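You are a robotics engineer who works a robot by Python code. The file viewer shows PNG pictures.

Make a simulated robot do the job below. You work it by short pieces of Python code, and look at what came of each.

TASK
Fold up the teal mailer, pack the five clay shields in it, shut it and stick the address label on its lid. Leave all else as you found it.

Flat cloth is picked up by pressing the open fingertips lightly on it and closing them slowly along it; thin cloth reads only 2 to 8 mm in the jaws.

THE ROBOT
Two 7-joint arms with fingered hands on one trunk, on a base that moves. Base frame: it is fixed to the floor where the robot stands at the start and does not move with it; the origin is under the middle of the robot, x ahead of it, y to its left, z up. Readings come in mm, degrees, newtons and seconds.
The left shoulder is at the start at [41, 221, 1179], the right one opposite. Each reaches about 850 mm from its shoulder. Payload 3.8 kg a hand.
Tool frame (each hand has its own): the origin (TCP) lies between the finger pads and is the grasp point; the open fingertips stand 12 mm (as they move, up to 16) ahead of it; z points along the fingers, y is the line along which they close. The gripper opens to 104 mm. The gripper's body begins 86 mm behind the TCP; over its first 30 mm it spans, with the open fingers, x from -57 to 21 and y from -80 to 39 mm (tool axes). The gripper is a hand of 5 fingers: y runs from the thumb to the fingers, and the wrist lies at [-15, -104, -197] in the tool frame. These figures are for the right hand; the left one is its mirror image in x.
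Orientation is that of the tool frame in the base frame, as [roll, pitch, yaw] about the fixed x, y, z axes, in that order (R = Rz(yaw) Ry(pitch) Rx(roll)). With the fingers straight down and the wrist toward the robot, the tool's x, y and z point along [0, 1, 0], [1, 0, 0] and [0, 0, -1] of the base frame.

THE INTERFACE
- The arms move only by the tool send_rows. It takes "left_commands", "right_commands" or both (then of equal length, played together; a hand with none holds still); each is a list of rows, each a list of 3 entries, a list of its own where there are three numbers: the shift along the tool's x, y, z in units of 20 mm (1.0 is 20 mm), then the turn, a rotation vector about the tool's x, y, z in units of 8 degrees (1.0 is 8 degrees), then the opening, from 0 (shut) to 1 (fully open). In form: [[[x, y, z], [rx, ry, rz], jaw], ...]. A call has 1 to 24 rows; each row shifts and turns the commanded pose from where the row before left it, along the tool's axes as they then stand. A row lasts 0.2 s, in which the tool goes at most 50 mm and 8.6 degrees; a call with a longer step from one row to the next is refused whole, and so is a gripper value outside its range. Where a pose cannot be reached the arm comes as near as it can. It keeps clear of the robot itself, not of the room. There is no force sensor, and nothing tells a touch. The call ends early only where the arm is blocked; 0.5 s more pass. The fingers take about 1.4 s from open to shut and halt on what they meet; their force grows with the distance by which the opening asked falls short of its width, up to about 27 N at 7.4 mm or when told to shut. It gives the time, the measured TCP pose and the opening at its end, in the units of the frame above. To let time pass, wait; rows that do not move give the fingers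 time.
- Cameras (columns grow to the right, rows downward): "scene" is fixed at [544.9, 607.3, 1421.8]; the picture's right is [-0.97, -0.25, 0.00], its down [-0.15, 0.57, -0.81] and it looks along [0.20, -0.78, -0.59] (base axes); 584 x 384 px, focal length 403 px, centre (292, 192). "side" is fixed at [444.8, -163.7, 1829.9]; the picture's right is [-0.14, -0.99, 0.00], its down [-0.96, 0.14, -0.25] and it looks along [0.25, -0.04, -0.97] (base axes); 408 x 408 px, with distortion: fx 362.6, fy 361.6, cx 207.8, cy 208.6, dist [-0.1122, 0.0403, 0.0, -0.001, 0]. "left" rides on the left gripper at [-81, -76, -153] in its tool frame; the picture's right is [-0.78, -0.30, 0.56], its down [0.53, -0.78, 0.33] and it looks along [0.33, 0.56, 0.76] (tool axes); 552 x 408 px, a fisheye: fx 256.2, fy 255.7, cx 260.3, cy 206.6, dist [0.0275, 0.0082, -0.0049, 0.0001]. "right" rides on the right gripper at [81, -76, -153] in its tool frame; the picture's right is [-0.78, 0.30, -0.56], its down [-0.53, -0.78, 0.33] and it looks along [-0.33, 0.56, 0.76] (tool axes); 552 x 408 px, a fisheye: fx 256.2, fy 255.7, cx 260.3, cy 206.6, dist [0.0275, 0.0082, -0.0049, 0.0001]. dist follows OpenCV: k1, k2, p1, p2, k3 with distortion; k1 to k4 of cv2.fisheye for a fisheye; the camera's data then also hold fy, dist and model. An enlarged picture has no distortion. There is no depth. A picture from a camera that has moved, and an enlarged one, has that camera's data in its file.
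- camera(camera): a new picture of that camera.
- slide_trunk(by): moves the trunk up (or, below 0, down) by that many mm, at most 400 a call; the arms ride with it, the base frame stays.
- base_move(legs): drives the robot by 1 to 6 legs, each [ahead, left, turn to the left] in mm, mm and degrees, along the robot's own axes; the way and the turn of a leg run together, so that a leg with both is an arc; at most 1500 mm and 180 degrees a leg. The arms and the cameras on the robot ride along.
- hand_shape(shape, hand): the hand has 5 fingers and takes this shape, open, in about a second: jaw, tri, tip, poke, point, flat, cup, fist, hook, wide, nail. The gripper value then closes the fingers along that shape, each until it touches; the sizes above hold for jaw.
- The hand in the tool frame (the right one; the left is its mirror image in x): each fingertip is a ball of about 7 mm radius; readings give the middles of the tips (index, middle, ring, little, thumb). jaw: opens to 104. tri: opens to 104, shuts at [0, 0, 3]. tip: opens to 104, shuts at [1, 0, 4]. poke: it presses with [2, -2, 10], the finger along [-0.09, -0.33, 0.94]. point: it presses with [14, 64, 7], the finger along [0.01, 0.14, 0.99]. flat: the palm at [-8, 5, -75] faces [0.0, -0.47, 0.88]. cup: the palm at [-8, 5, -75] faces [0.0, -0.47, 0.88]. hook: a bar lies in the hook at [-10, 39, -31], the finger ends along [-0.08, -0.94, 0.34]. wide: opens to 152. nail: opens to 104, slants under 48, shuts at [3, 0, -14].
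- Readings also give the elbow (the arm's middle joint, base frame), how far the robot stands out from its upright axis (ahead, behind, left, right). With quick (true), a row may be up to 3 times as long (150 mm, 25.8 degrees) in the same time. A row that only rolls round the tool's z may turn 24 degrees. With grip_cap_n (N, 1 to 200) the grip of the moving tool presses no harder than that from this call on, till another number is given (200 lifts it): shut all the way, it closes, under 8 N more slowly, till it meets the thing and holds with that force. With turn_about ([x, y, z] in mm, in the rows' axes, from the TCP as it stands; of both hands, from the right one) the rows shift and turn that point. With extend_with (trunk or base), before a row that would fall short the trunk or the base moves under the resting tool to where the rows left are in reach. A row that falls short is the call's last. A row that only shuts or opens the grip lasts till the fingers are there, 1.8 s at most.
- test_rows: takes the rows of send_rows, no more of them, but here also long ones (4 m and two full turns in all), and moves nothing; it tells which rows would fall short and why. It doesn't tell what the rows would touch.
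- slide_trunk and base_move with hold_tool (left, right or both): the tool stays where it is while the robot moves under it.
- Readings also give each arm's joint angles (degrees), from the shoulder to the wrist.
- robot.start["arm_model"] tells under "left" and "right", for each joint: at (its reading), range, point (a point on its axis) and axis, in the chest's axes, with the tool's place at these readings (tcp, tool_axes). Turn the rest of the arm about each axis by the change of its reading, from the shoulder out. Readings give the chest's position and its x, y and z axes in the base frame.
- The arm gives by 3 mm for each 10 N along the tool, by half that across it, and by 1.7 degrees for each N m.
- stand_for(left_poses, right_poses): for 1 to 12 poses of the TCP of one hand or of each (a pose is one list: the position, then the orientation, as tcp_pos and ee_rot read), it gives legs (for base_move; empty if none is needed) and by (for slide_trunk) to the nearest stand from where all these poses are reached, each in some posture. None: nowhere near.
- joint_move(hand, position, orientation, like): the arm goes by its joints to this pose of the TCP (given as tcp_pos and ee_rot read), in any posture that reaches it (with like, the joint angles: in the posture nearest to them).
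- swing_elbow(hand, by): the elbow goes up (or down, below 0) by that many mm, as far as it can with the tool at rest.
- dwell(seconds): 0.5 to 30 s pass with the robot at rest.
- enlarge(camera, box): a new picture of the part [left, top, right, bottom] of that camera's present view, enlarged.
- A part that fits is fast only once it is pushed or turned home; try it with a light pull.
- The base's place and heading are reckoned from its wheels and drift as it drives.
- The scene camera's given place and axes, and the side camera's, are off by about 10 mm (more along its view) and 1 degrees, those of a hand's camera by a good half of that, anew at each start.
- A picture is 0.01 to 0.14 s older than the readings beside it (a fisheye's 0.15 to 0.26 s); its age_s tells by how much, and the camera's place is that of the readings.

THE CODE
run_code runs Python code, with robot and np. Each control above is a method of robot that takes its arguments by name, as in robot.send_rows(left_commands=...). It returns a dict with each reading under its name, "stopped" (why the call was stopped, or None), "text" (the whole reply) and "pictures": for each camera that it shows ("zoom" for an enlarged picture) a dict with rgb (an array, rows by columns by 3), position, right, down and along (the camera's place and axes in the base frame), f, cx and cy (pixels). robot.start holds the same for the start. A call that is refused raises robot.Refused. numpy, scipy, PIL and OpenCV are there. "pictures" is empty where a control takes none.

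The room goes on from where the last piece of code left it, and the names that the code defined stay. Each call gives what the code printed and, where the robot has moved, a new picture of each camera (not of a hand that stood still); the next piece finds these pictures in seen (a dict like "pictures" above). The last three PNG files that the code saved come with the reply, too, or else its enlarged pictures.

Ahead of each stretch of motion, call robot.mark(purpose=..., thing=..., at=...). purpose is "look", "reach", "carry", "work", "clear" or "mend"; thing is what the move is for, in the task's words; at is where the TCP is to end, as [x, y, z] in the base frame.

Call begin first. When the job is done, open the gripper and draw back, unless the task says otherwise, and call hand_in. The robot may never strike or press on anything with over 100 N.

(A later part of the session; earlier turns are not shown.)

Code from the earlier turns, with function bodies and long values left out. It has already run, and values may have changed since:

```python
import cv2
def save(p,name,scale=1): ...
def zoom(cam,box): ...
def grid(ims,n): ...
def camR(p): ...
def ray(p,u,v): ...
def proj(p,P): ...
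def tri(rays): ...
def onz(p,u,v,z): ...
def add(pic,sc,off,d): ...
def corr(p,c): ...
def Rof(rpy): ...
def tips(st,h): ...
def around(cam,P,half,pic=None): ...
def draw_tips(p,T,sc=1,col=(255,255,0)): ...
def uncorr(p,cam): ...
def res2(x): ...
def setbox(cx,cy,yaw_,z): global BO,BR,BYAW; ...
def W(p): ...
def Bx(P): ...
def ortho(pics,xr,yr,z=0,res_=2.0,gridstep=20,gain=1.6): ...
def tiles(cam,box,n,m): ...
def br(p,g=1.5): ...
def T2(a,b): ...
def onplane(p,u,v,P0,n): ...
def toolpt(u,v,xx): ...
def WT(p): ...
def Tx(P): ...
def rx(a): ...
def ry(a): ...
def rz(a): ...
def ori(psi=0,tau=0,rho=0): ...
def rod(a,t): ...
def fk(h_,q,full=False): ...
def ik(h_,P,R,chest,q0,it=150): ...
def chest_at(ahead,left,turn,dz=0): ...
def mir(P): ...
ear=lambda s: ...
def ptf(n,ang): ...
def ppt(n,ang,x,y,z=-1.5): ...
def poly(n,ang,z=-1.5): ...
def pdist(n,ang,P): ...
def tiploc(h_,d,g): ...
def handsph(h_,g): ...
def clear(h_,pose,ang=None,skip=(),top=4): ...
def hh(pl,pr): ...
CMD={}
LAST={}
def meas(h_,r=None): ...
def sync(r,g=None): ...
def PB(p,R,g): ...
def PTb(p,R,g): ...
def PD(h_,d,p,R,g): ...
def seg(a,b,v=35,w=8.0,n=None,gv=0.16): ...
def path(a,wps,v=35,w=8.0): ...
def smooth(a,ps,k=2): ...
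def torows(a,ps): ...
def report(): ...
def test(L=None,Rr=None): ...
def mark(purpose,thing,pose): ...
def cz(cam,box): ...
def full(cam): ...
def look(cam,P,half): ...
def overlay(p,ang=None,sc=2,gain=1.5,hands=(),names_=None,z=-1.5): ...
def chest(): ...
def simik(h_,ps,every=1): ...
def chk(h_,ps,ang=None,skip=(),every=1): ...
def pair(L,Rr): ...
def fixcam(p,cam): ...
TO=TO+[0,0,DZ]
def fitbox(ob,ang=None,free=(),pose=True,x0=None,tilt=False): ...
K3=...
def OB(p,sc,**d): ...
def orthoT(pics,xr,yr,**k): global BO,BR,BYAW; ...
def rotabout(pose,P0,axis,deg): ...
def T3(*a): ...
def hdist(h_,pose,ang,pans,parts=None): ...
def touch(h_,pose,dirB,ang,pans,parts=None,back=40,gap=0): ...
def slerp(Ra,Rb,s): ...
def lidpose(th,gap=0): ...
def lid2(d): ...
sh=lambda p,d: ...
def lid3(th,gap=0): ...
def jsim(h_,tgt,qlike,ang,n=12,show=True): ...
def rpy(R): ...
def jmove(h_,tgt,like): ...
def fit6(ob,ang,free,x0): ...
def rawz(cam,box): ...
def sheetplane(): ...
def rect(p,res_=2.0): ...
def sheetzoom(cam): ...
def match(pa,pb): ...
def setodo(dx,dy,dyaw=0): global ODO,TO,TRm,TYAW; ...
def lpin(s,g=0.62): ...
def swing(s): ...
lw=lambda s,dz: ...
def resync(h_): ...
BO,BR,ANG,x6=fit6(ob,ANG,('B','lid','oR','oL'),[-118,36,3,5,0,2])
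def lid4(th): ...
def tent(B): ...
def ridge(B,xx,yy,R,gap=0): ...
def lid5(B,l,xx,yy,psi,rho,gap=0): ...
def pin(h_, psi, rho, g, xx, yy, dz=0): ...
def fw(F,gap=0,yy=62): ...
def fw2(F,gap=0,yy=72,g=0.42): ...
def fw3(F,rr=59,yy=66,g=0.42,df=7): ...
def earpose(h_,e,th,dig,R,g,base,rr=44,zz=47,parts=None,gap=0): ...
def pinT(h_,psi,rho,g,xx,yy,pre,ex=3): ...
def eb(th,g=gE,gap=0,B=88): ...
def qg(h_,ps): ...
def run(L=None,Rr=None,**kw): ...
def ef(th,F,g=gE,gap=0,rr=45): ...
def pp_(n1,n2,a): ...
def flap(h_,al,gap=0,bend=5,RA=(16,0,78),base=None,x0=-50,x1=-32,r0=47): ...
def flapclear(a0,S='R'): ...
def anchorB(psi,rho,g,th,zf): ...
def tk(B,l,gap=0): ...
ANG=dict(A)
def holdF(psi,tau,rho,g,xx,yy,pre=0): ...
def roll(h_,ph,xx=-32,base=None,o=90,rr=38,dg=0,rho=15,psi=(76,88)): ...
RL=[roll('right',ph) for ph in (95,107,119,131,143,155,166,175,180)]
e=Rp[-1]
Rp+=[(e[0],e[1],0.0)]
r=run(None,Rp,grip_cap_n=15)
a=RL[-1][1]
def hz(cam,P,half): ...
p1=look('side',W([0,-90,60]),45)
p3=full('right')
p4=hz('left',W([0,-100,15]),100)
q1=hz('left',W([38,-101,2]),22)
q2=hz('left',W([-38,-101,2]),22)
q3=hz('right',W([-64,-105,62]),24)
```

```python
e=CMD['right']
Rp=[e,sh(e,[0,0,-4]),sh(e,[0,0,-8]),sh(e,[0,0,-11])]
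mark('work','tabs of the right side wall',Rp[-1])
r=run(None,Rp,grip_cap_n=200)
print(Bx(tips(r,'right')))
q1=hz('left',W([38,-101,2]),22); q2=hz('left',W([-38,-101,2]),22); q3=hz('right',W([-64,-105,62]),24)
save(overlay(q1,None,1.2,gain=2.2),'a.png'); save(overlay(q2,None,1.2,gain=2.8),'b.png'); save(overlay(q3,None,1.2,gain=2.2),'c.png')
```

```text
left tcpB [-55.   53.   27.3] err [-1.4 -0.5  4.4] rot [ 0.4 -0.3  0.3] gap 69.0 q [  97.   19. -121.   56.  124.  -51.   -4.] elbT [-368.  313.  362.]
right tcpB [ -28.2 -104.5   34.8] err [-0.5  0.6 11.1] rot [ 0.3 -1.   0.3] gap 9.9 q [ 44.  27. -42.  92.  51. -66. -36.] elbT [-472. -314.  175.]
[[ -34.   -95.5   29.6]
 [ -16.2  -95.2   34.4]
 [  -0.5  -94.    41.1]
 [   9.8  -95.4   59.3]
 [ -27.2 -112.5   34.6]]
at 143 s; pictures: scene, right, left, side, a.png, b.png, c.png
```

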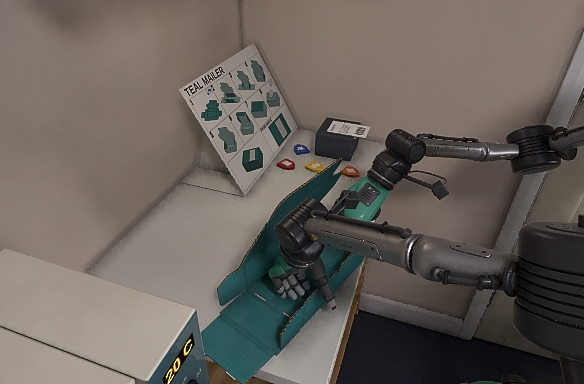

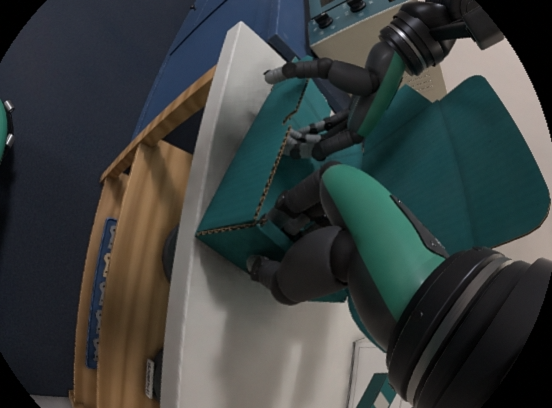

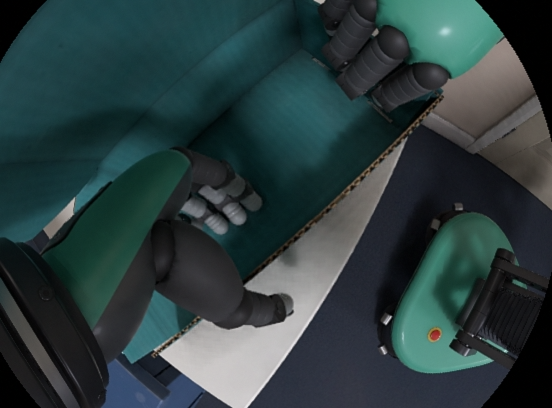

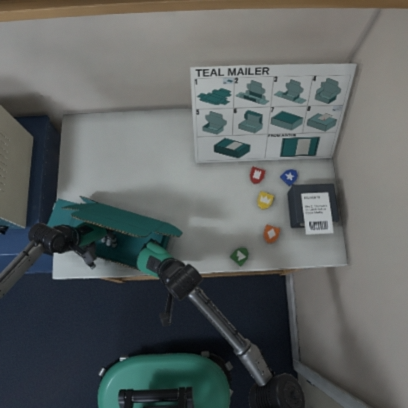

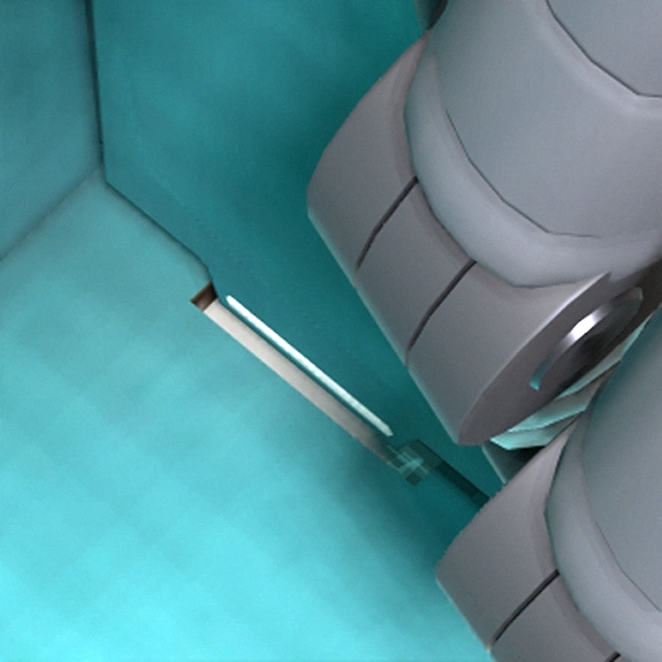

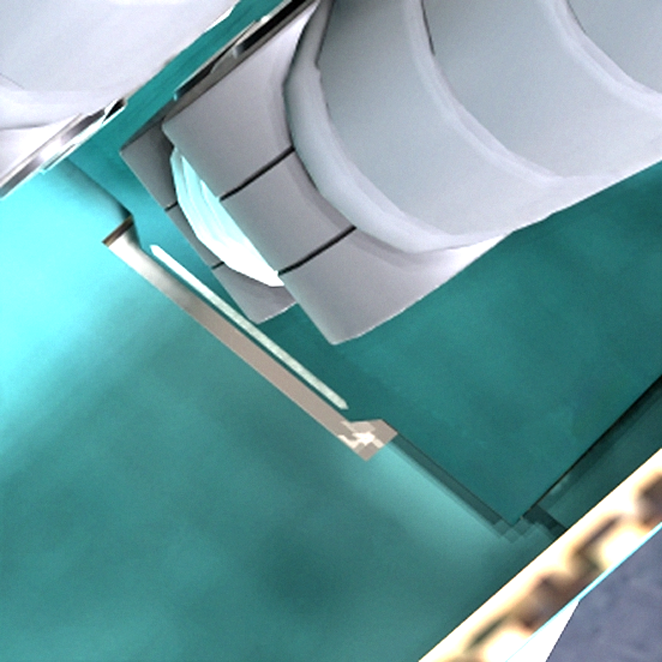

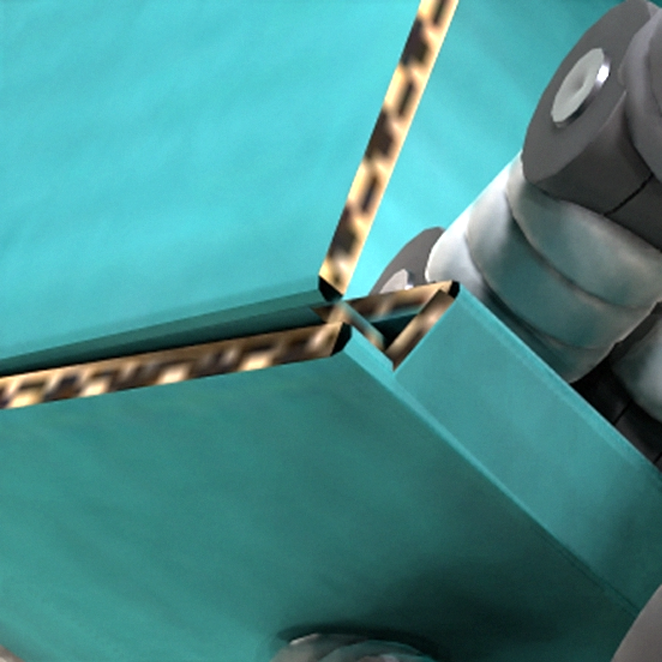

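```python
def edges(p,a,ns,sc,col=(255,255,0),zs=(0,-3),im=None,off=(0,0)):
    if im is None: im=cv2.resize(br(p,2.0),None,fx=sc,fy=sc,interpolation=cv2.INTER_CUBIC)
    for n in ns:
        for z in zs:
            V=W(poly(n,a,z)); uv=proj(p,V)*sc+np.array(off); cv2.polylines(im,[np.round(np.clip(uv,-9000,9000)*8).astype(np.int32)],True,col,1,cv2.LINE_AA,3)
    return im
ims=[]
for s in (45,60,75,90):
    a=dict(ANG,F=90,oR=90,sR=s,iR=180-s); P=proj(q3,W(ppt('oR',a,-68,-177,-3)))[0]*1.2
    ims.append(edges(q3,a,['oR','sR','iR'],1.2,off=np.array([336,354])-P)[180:480,200:600])
save(np.vstack([np.hstack(ims[:2]),np.hstack(ims[2:])]),'a.png',1.5)
ims=[]
for s in (45,60,75,90):
    a=dict(ANG,F=90,oR=90,sR=s,iR=180-s+(2 if s<70 else 0))
    sl=W(np.array([[-49,-99.7,0],[-21.6,-99.7,0],[-21.6,-104.3,0],[-49,-104.3,0]])); off=np.array([366,459])-proj(q2,sl[0])[0]*1.2
    im=edges(q2,a,['iR'],1.2,zs=(-3,),off=off); cv2.polylines(im,[np.round((proj(q2,sl)*1.2+off)*8).astype(np.int32)],True,(255,0,0),1,cv2.LINE_AA,3); ims.append(im[170:570,60:600])
save(np.vstack([np.hstack(ims[:2]),np.hstack(ims[2:])]),'b.png')
```

```text
at 143 s; pictures: a.png, b.png
```

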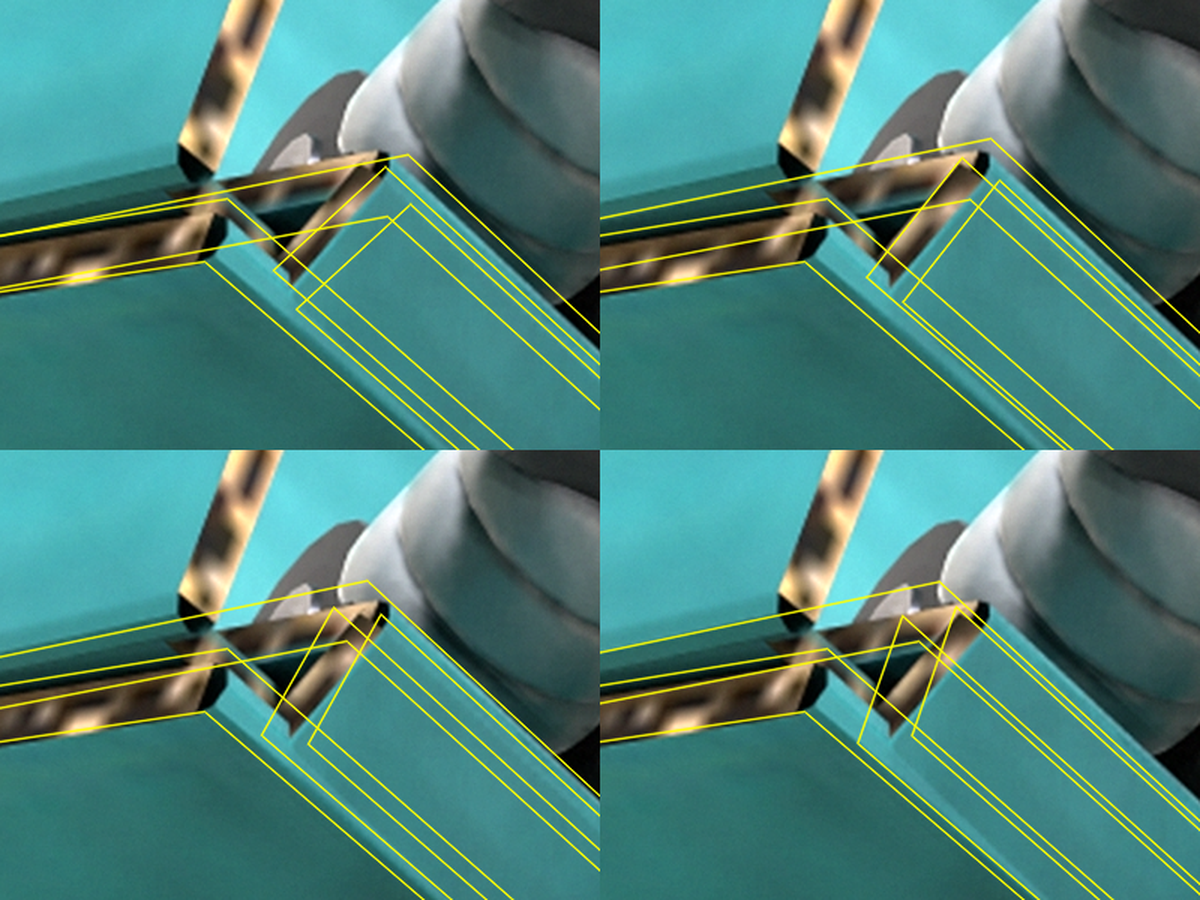

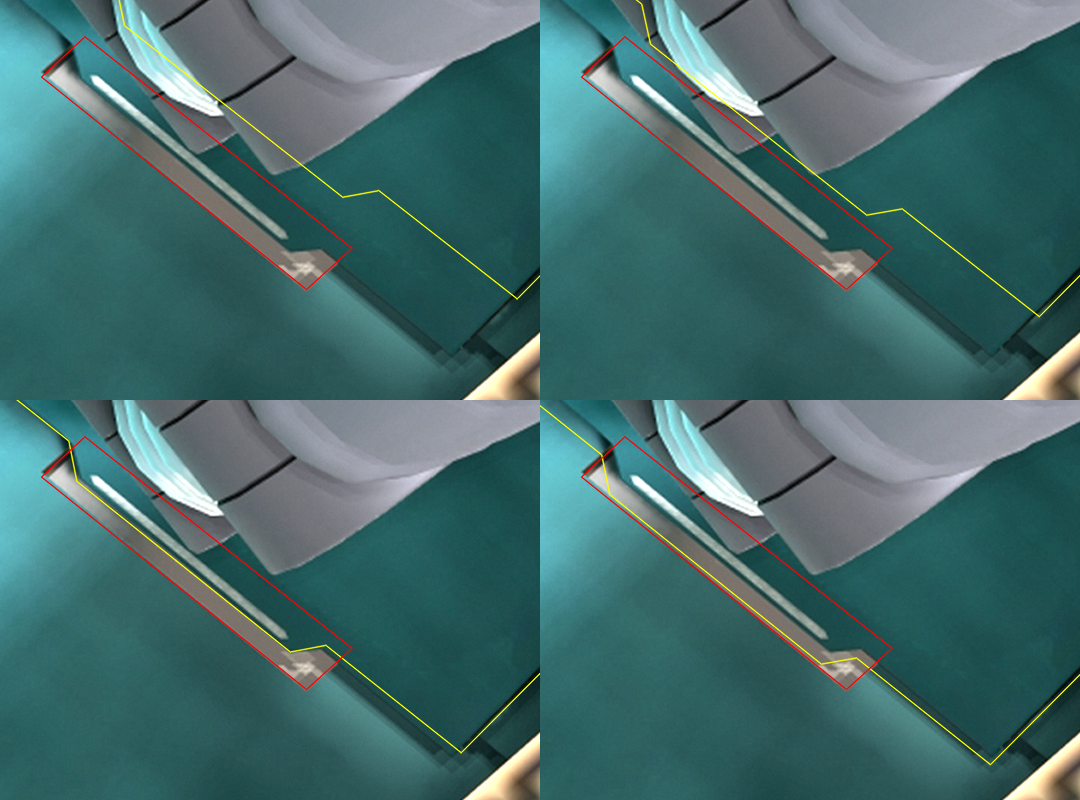

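```python
e=CMD['right']; c0=W([-29,-104,32-11])
Rp=[sh(rotabout(e,c0,BR[:,0],-d),[0,0,-dz]) for d,dz in ((5,1),(10,2),(15,3))]
print([np.round(Bx(Rp[-1][0]+Rp[-1][1]@tiploc('right',k,0))) for k in ('ix','th')],[np.round(Bx(e[0]+e[1]@tiploc('right',k,0))) for k in ('ix','th')],clear('right',sh(Rp[-1],[0,0,12]),ANG,skip=('iR','oR','sR','eFR','eBR'),top=3),hh(CMD['left'],Rp[-1]))
r=run(None,Rp)
print(Bx(tips(r,'right')))
q1=hz('left',W([38,-101,2]),22); q2=hz('left',W([-38,-101,2]),22); q3=hz('right',W([-64,-105,62]),24)
save(overlay(q1,None,1.2,gain=2.2),'a.png'); save(overlay(q2,None,1.2,gain=2.8),'b.png'); save(overlay(q3,None,1.2,gain=2.2),'c.png')
```

```text
[array([-32., -99.,  14.]), array([ -27., -113.,   20.])] [array([-32., -98.,  18.]), array([ -27., -113.,   21.])] [(9.2, 'F', 'ix0'), (18.6, 'base', 'ix2'), (21.6, 'table', 'ix2')] (74.6, 'ix0', 'rg0')
left tcpB [-54.5  51.6  28.3] err [-0.9 -1.9  5.4] rot [ 0.4 -0.7  0.2] gap 71.7 q [  97.   20. -121.   56.  124.  -51.   -4.] elbT [-368.  318.  363.]
right tcpB [ -29.  -102.1   35.1] err [-1.3  2.3 14.2] rot [ 0.9 -0.9 -0.1] gap 8.8 q [ 52.  21. -49.  85.  44. -78. -32.] elbT [-441. -284.  192.]
[[ -35.6  -95.9   27.7]
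 [ -18.7  -94.7   34.6]
 [  -3.   -93.1   41.2]
 [   8.1  -88.8   56.1]
 [ -29.4 -112.6   35.9]]
at 144 s; pictures: scene, right, side, a.png, b.png, c.png
```

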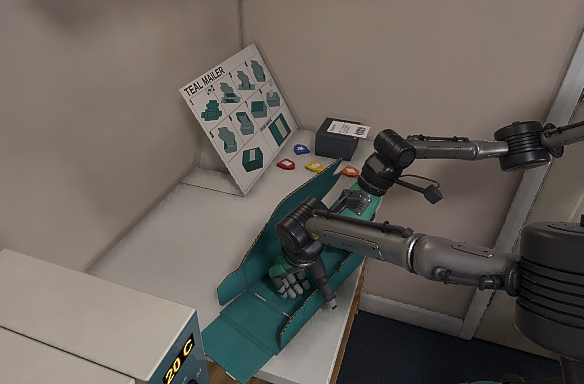

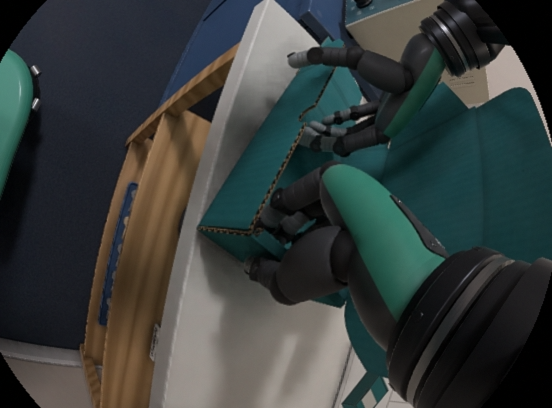

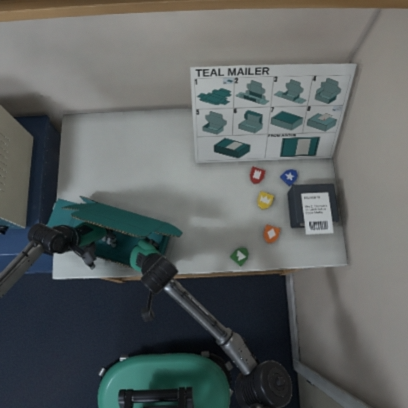

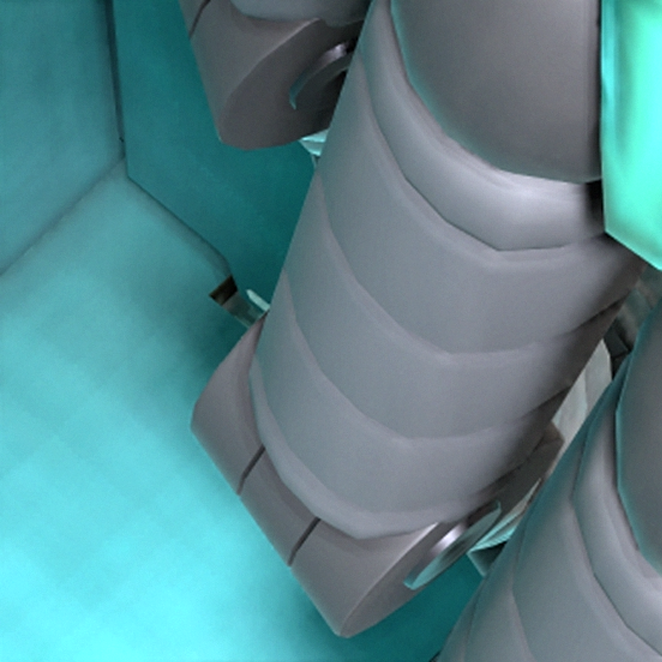

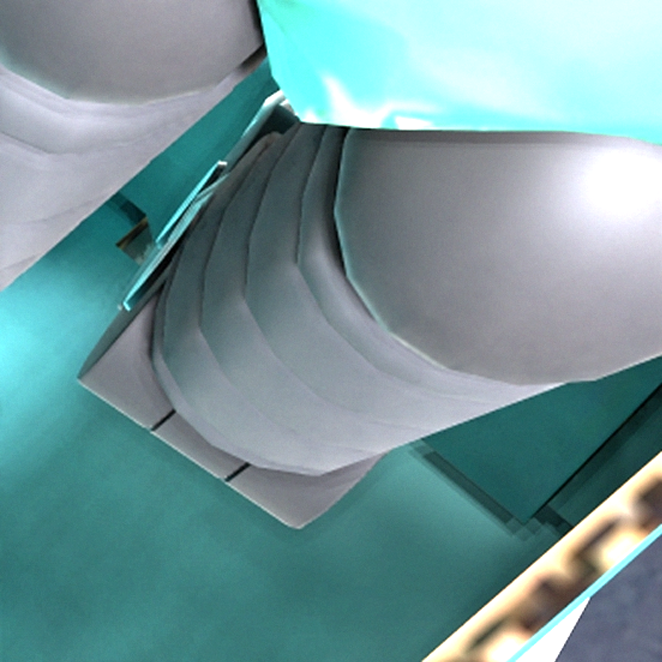

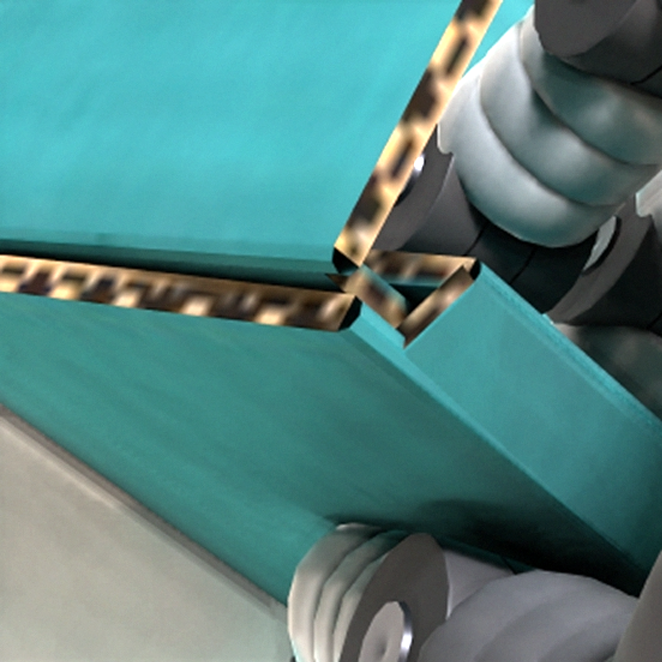

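```python
p1=look('side',W([50,20,60]),70); p2=look('scene',W([50,110,40]),50); p4=hz('left',W([64,-102,62]),30)
save(overlay(p1,None,2.5,gain=2),'a.png'); save(overlay(p2,None,2,gain=2),'b.png'); save(overlay(p4,None,1.5,gain=2.2),'c.png')
```

```text
at 144 s; pictures: a.png, b.png, c.png
```

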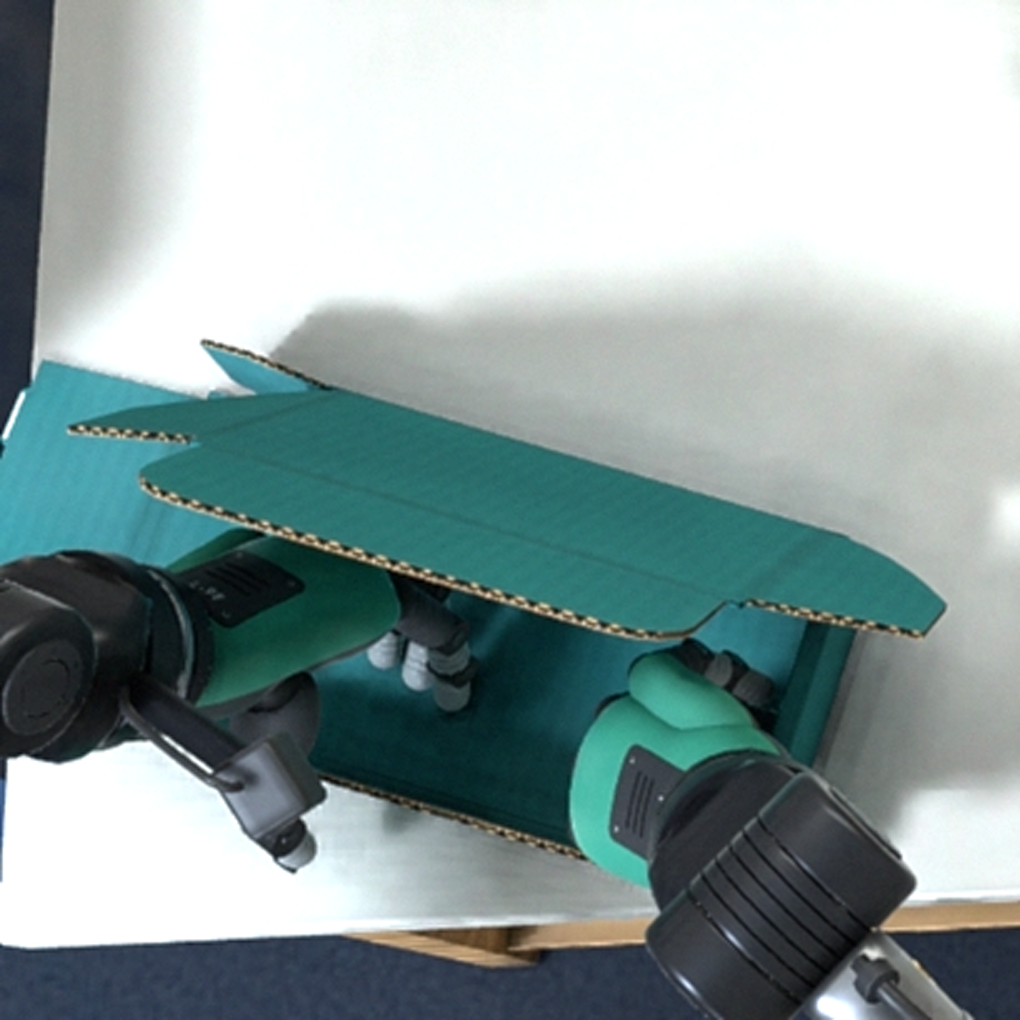

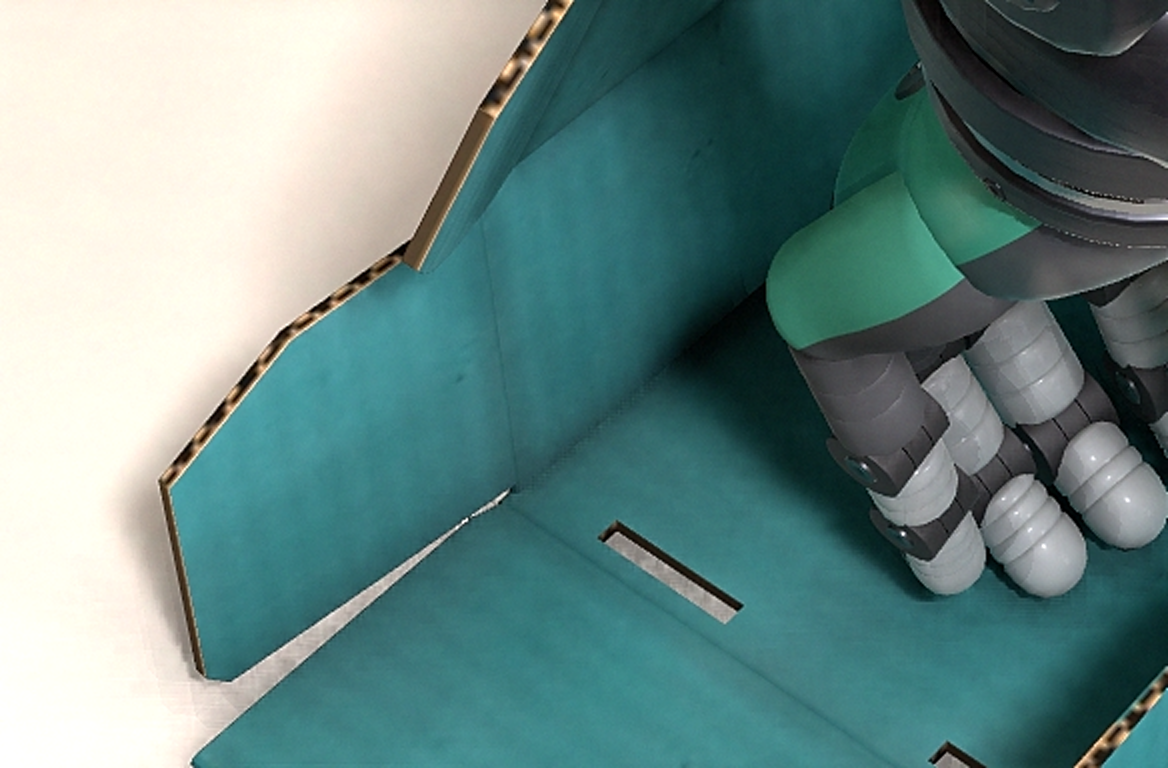

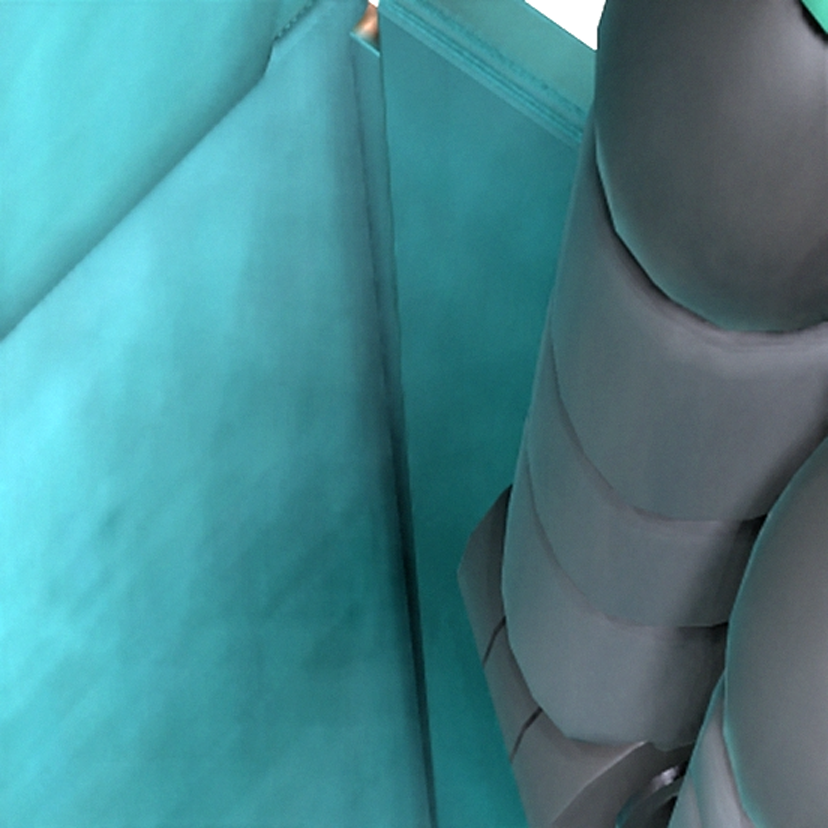

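```python
K3.update(oLB=('oL',68,177,0),bLi=('B',131.5,106,0),bL0=('base',66,107,0))
ob=OB(p2,2,eLB=(170,488),aLB=(289,341),sLB=(671,572),oLB=(192,760))+OB(p1,2.5,eLB=(203,344),wLm=(69,430),wRm=(924,635),iLB=(44,361),bR=(847,537))
K3['aLB']=('eBL',129,143,0)
x,A=fitbox(ob,dict(ANG),free=('B','lid','eBL','wL'))
setbox(x[0],x[1],x[2],TO[2]); ANG.update(A)
save(overlay(p2,ANG,2,gain=2,z=0),'b.png')
print(Bx(tips(LAST['r'],'right')))
```

```text
centre T [-74.   44.8  -0. ] yawT -18.96 pitch 0.0 {'B': 86.2, 'lid': 28.2, 'eBL': -8.3, 'wL': 14.5} res [ 0.   0.4 -0.3 -0.1  0.2 -0.3  0.6  0.  -0.7 -0.5 -0.8  0.   0.1 -0.1 -0.  -0.4  1.2  0.4]
[[ -37.6  -98.4   27.7]
 [ -20.7  -97.1   34.6]
 [  -5.   -95.4   41.2]
 [   6.1  -91.    56.1]
 [ -31.3 -115.1   35.9]]
at 144 s; pictures: b.png
```

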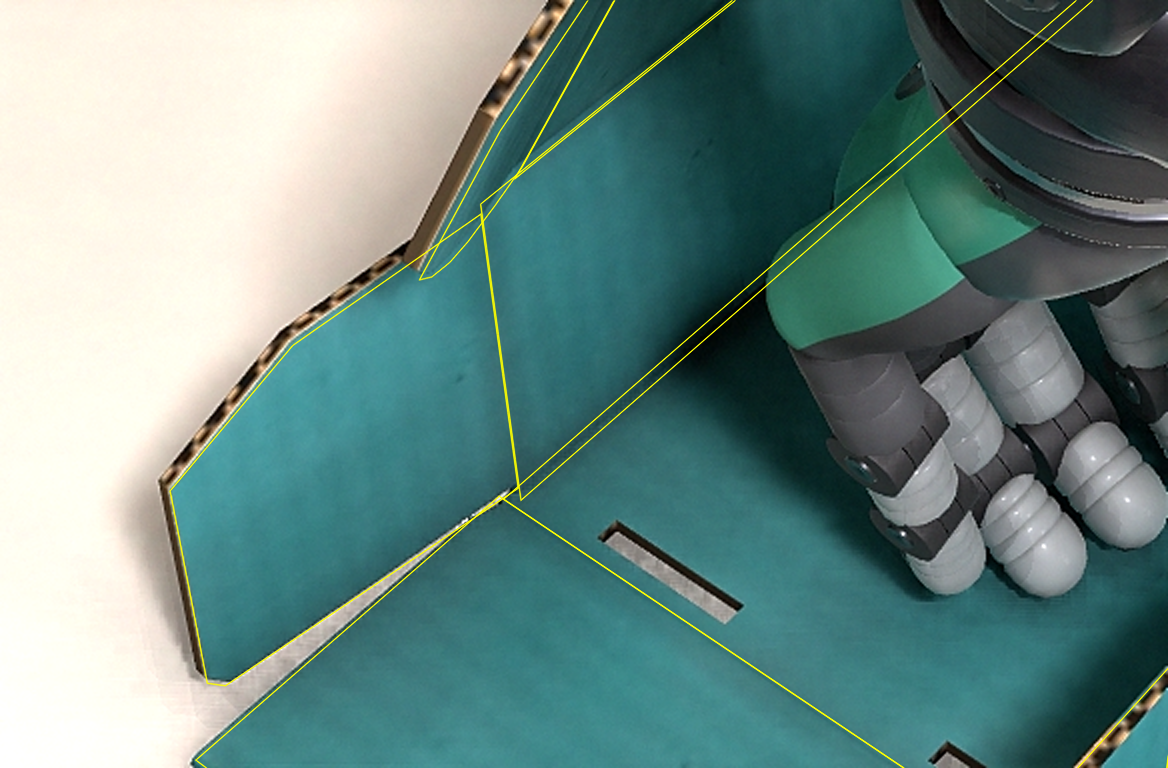

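```python
ANG.update(F=89,oR=90,sR=62,iR=118,eFR=90,eBR=90)
from scipy.optimize import differential_evolution
pc=np.array([-33.,-106,32])
def Rpose(tau,rho): return PB(pc,ori(88,tau,rho),0.05)
def f(v,dig,ret=False):
    psi,tau,rho,g,xx,rt,rr=v
    Lq=PD('left',dig,[xx,-103,76],ori(psi,tau,rho),g); Rq=Rpose(rt,rr)
    c1=hh(Lq,Rq); c2=min(hdist('left',Lq,ANG,['lid','tk','B','wR']),hdist('left',Lq,ANG,['F'])+4)
    oth=[k for k in ('ix','md','rg','lt','th','palm') if k!=dig]
    c3=hdist('left',Lq,ANG,['sR','oR','iR'],oth)+6; c4=hdist('right',Rq,ANG,['lid','tk','wR','F'])+3
    if ret: return Lq,Rq,(c1,c2,c3,c4)
    return -min(c1[0],c2,c3,c4)+0.02*abs(rt)+0.03*max(0,abs(tau)-30)
for dig,xr in (('ix',(-58,-50)),('ix',(20,55)),('rg',(20,55))):
    s=differential_evolution(f,[(-90,20),(0,60),(-35,25),(0.2,1),xr,(-10,20),(-22,4)],args=(dig,),maxiter=14,popsize=7,seed=1,polish=False)
    Lq,Rq,c=f(s.x,dig,True); q,e1,e2,pts=ik('left',Lq[0],Lq[1],chest(),[50,30,-50,90,60,-45,0])
    print(dig,np.round(s.x,1),round(-s.fun,1),c,np.round(q),round(e1))
```

```text
ix [ 19.2  33.6   6.7   0.9 -56.3  -0.7   0.8] 8.6 ((8.7, 'md2', 'ix0'), np.float64(9.034892981073863), np.float64(15.25464776689773), np.float64(10.076170532601424)) [ 20.   6. -57. 104. -47. -71.  57.] 0
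ix [-39.7  38.1 -33.2   0.8  26.   11.  -18.1] 2.4 ((4.4, 'th2', 'ix1'), np.float64(2.8412113277793907), np.float64(7.3494665643534365), np.float64(6.568097979742504)) [ 39.   9. -27.  64.  94. -49. -44.] 0
rg [-45.2  31.1 -20.6   0.8  33.4  18.8 -19.6] -1.4 ((-1.0, 'ix1', 'lt0'), np.float64(2.7787856019101653), np.float64(11.132427185029238), np.float64(5.693875721206611)) [ 44.  13. -36.  69.  89. -51. -43.] 0
at 144 s; pictures: none, as the robot has not moved
```

```python
for rt in (-16,-8,0):
    s=differential_evolution(lambda v:f([*v[:5],rt,v[5]],'ix')+0.03*max(0,v[0]),[(-30,20),(15,55),(-20,20),(0.3,1),(-58,-52),(-15,3)],maxiter=14,popsize=7,seed=2,polish=False)
    v=[*s.x[:5],rt,s.x[5]]; Lq,Rq,c=f(v,'ix',True); q,e1,e2,pts=ik('left',Lq[0],Lq[1],chest(),[50,30,-50,90,60,-45,0])
    print(rt,np.round(v,1),c,np.round(q),round(e1),np.round(Tx(pts[3])),np.round(Tx(pts[5])),np.round(ik('right',Rq[0],Rq[1],chest(),LAST['r']['right_joint angles'],it=30)[0]))
```

```text
-16 [  7.2  44.1  16.2   0.9 -57.8 -16.   -0.5] ((7.6, 'ix2', 'th1'), np.float64(10.29873574183868), np.float64(16.787978045539962), np.float64(7.9633863402433285)) [ 17.  17. -56. 106. -54. -52.  56.] 0 [-584.  305.   96.] [-407.   28.  115.] [ 60.  20. -53.  72.  62. -80. -32.]
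-8 [ 15.9  47.7  14.    0.8 -57.8  -8.   -0.5] ((9.4, 'rg2', 'ix0'), np.float64(10.270085158162756), np.float64(16.332503994040025), np.float64(9.752256155754068)) [ 18.  11. -59. 101. -64. -60.  65.] 0 [-581.  277.   92.] [-412.   -5.  102.] [ 55.  23. -48.  76.  64. -75. -35.]
0 [ 19.4  30.6  15.3   1.  -57.8   0.    0.9] ((9.6, 'md2', 'ix0'), np.float64(10.257842222641324), np.float64(16.078141507368425), np.float64(10.202582975247548)) [ 20.   3. -56. 103. -47. -76.  47.] 0 [-569.  235.   94.] [-402.  -39.  169.] [ 50.  25. -43.  78.  68. -71. -39.]
at 144 s; pictures: none, as the robot has not moved
```

```python
for rt,tm in ((-16,22),(0,22),(12,22),(0,30)):
    s=differential_evolution(lambda v:f([*v[:5],rt,v[5]],'ix')+0.03*max(0,v[0]),[(-30,20),(5,tm),(-30,15),(0.5,1),(-58,-52),(-12,3)],maxiter=14,popsize=7,seed=2,polish=False)
    v=[*s.x[:5],rt,s.x[5]]; Lq,Rq,c=f(v,'ix',True); q,e1,e2,pts=ik('left',Lq[0],Lq[1],chest(),[50,30,-50,90,60,-45,0])
    print(rt,np.round(v,1),c,np.round(q),round(e1),np.round(Tx(pts[3])),np.round(Tx(pts[5])))
```

```text
-16 [ 10.9  20.6  -7.5   1.  -57.3 -16.    0.7] ((5.8, 'ix1', 'th0'), np.float64(5.211113285514424), np.float64(14.135942832816266), np.float64(5.867049686432338)) [ 26.  16. -53. 114. -15. -70.  56.] 0 [-542.  303.  110.] [-376.   35.  202.]
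0 [ 19.7  19.9  10.5   1.  -57.4   0.    2.3] ((8.1, 'md1', 'ix0'), np.float64(9.003869233022582), np.float64(15.448176915051327), np.float64(8.05730420863011)) [ 24.   0. -54. 104. -35. -85.  45.] 0 [-547.  222.  102.] [-381.  -40.  211.]
12 [ 18.   20.3  -3.2   1.  -57.5  12.    2.1] ((5.4, 'md1', 'ix0'), np.float64(5.721814547682602), np.float64(14.169393784012573), np.float64(15.43374666290341)) [ 24.   8. -53. 110. -25. -78.  56.] 0 [-548.  263.  101.] [-382.   -2.  206.]
0 [ 17.2  29.9  14.3   1.  -57.7   0.    1.2] ((9.1, 'md2', 'ix0'), np.float64(10.341707100797175), np.float64(16.111801763504086), np.float64(9.697383816840432)) [ 20.   5. -56. 105. -45. -75.  47.] 0 [-569.  244.   93.] [-402.  -29.  171.]
at 144 s; pictures: none, as the robot has not moved
```

```python
cR=CMD['right']; cL=CMD['left']; print(Bx(cR[0]),Bx(meas('right')[0]))
Rq=PB([-33.5,-105.5,24],ori(88,-10,0),0.0); Rq_act=PB([-33,-106,33],ori(88,-10,0),0.05)
Rp=seg(cR,Rq,n=3)
Lq=PD('left','ix',[-58,-105,79],ori(13,25,3),1.0)
print(hh(sh(Lq,[0,0,-4]),Rq_act),clear('left',sh(Lq,[0,0,-4]),ANG,top=4),clear('right',Rq_act,ANG,skip=('iR','oR','sR','eFR','eBR'),top=2))
l1=(cL[0]+BR@np.array([-16,3,14]),BR@ori(-12,-19,-13),0.95)
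Lw=[(l1,25),(PB([-92,40,100],ori(-6,-3,-8),1.0),40),(sh(Lq,[-22,40,26]),45),(sh(Lq,[-5,0,14]),35),(sh(Lq,[0,0,4]),15)]
Lp=smooth(cL,path(cL,Lw),1); chk('left',Lp,ANG); print([hh(p,Rq_act)[0] for p in Lp]); simik('left',Lp,3); test(Lp,Rp+[Rp[-1]]*(len(Lp)-3))
print(robot.test_rows(left_commands=torows(cL,Lp+[sh(Lq,[0,0,-12])]),right_commands=torows(cR,Rp+[Rp[-1]]*(len(Lp)-2)))['text'][:700])
```

```text
[ -29.6 -106.8   20.9] [ -31.  -104.6   35.1]
(6.7, 'ix1', 'th0') [(-3.1, 'iR', 'ix2'), (-3.1, 'sR', 'ix2'), (0.2, 'oR', 'ix2'), (3.1, 'F', 'md2')] [(4.9, 'wR', 'palm'), (11.1, 'lid', 'palm')]
0 [-64.  52.  30.] [(-0.5, 'base', 'rg2'), (2.5, 'table', 'rg2'), (10.9, 'F', 'th1')]
1 [-72.  52.  40.] [(9.9, 'base', 'rg2'), (12.9, 'table', 'rg2'), (28.3, 'F', 'th1')]
2 [-79.  49.  58.] [(31.5, 'base', 'md2'), (32.5, 'F', 'ix2'), (34.5, 'table', 'md2')]
3 [-85.  45.  79.] [(29.4, 'F', 'ix2'), (45.6, 'eFL', 'lt1'), (49.4, 'lid', 'palm')]
4 [-92.  36.  94.] [(31.5, 'F', 'md2'), (50.4, 'lid', 'md0'), (54.4, 'tk', 'md0')]
5 [-100.   18.   97.] [(30.6, 'F', 'md2'), (58.1, 'lid', 'md0'), (60.3, 'tk', 'md0')]
6 [-109.   -4.   93.] [(27.2, 'F', 'md2'), (69.7, 'lid', 'md0'), (70.2, 'tk', 'md0')]
7 [-117.  -26.   90.] [(26.1, 'F', 'md2'), (73.2, 'iR', 'ix2'), (73.2, 'sR', 'ix2')]
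8 [-126.  -48.   86.] [(28.0, 'F', 'md2'), (57.6, 'iR', 'ix2'), (57.6, 'sR', 'ix2')]
9 [-130.  -70.   82.] [(29.6, 'F', 'md2'), (43.0, 'iR', 'ix2'), (43.0, 'sR', 'ix2')]
10 [-126.  -90.   77.] [(25.1, 'F', 'md2'), (26.6, 'iR', 'ix2'), (26.6, 'sR', 'ix2')]
11 [-118. -105.   70.] [(13.7, 'iR', 'ix2'), (13.7, 'sR', 'ix2'), (17.5, 'F', 'md2')]
12 [-112. -110.   61.] [(4.7, 'iR', 'ix2'), (4.7, 'sR', 'ix2'), (7.9, 'oR', 'ix2')]
[79.4, 77.2, 73.2, 68.1, 61.7, 50.0, 31.8, 16.9, 11.1, 14.5, 14.1, 9.1, 5.9]
0 [ 80.  26. -85.  61.  91. -64.   2.] 0 0 elb [-391.  347.  300.] wr [-110.  185.  242.]
3 [ 71.  40. -71.  89.  70. -62.  22.] 0 0 elb [-432.  410.  280.] wr [-184.  193.  284.]
6 [ 63.  43. -70. 114.  33. -64.  55.] 0 0 elb [-457.  425.  255.] wr [-295.  138.  274.]
9 [ 43.  29. -68. 120. -11. -81.  66.] 0 0 elb [-486.  361.  165.] wr [-392.   51.  222.]
12 [ 26.  13. -57. 111. -27. -76.  54.] 0 0 elb [-540.  284.  107.] wr [-392.    3.  196.]
left 13 every row is in reach
left fingertips at the last pose, as now bent (base frame): [[535.0, -40.0, 878.0], [539.0, -23.0, 880.0], [540.0, -7.0, 884.0], [538.0, 8.0, 895.0], [461.0, -17.0, 844.0]]
right 13 every row is in reach
right fingertips at the last pose, as now bent (base frame): [[566.0, -42.0, 823.0], [582.0, -50.0, 825.0], [598.0, -57.0, 827.0], [612.0, -61.0, 839.0], [565.0, -62.0, 827.0]]
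every row is in reach
left fingertips at the last pose, as now bent (base frame): [[535.0, -40.0, 862.0], [539.0, -23.0, 864.0], [540.0, -7.0, 868.0], [538.0, 8.0, 879.0], [461.0, -17.0, 828.0]]
right fingertips at the last pose, as now bent (base frame): [[566.0, -42.0, 823.0], [582.0, -50.0, 825.0], [598.0, -57.0, 827.0], [612.0, -61.0, 839.0], [565.0, -62.0, 827.0]]
at 144 s; pictures: scene, side
```

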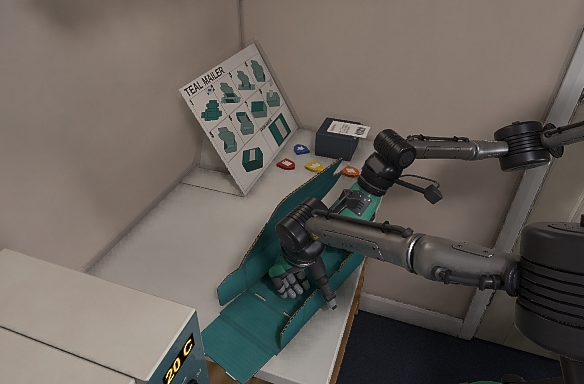

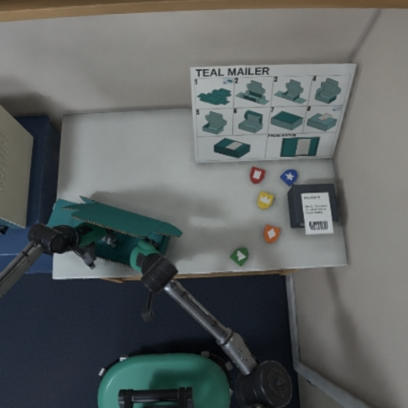

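```python
mark('reach','top of the right side wall',Lq)
r=run(Lp[:-1],Rp)
print(Bx(tips(r,'left'))); print(Bx(tips(r,'right')))
p1=look('side',W([-50,-100,70]),35); p2=look('scene',W([-40,-100,60]),45); p3=full('right')
save(overlay(p1,ANG,2,gain=2,hands=('left',),names_=['F','oR','sR','iR']),'a.png'); save(overlay(p2,ANG,2,gain=2,hands=('left',),names_=['F','oR','sR']),'b.png'); save(overlay(p3,None,2,gain=1.8,hands=('left',)),'c.png')
```

```text
left tcpB [-116.6 -106.4   69. ] err [ 1.6 -1.2 -1. ] rot [ 0.3 -0.   0.1] gap 99.0 q [  95.   16. -119.  114.   14.  -84.  113.] elbT [-365.  298.  356.]
right tcpB [ -31.9 -104.2   33.3] err [1.6 1.3 9.3] rot [ 0.3 -0.7 -0.1] gap 8.1 q [ 53.  19. -42.  76.  57. -80. -36.] elbT [-431. -277.  194.]
[[ -65.3 -101.8   88.1]
 [ -65.1  -84.6   91.1]
 [ -69.4  -67.6   95.3]
 [ -85.   -58.1  111.3]
 [-168.2 -117.1   42.7]]
[[ -39.8  -96.9   28.7]
 [ -21.5  -96.2   30.8]
 [  -5.   -96.5   33.3]
 [  11.7  -94.9   45.3]
 [ -32.2 -114.7   32.6]]
at 148 s; pictures: scene, right, left, side, a.png, b.png, c.png
```

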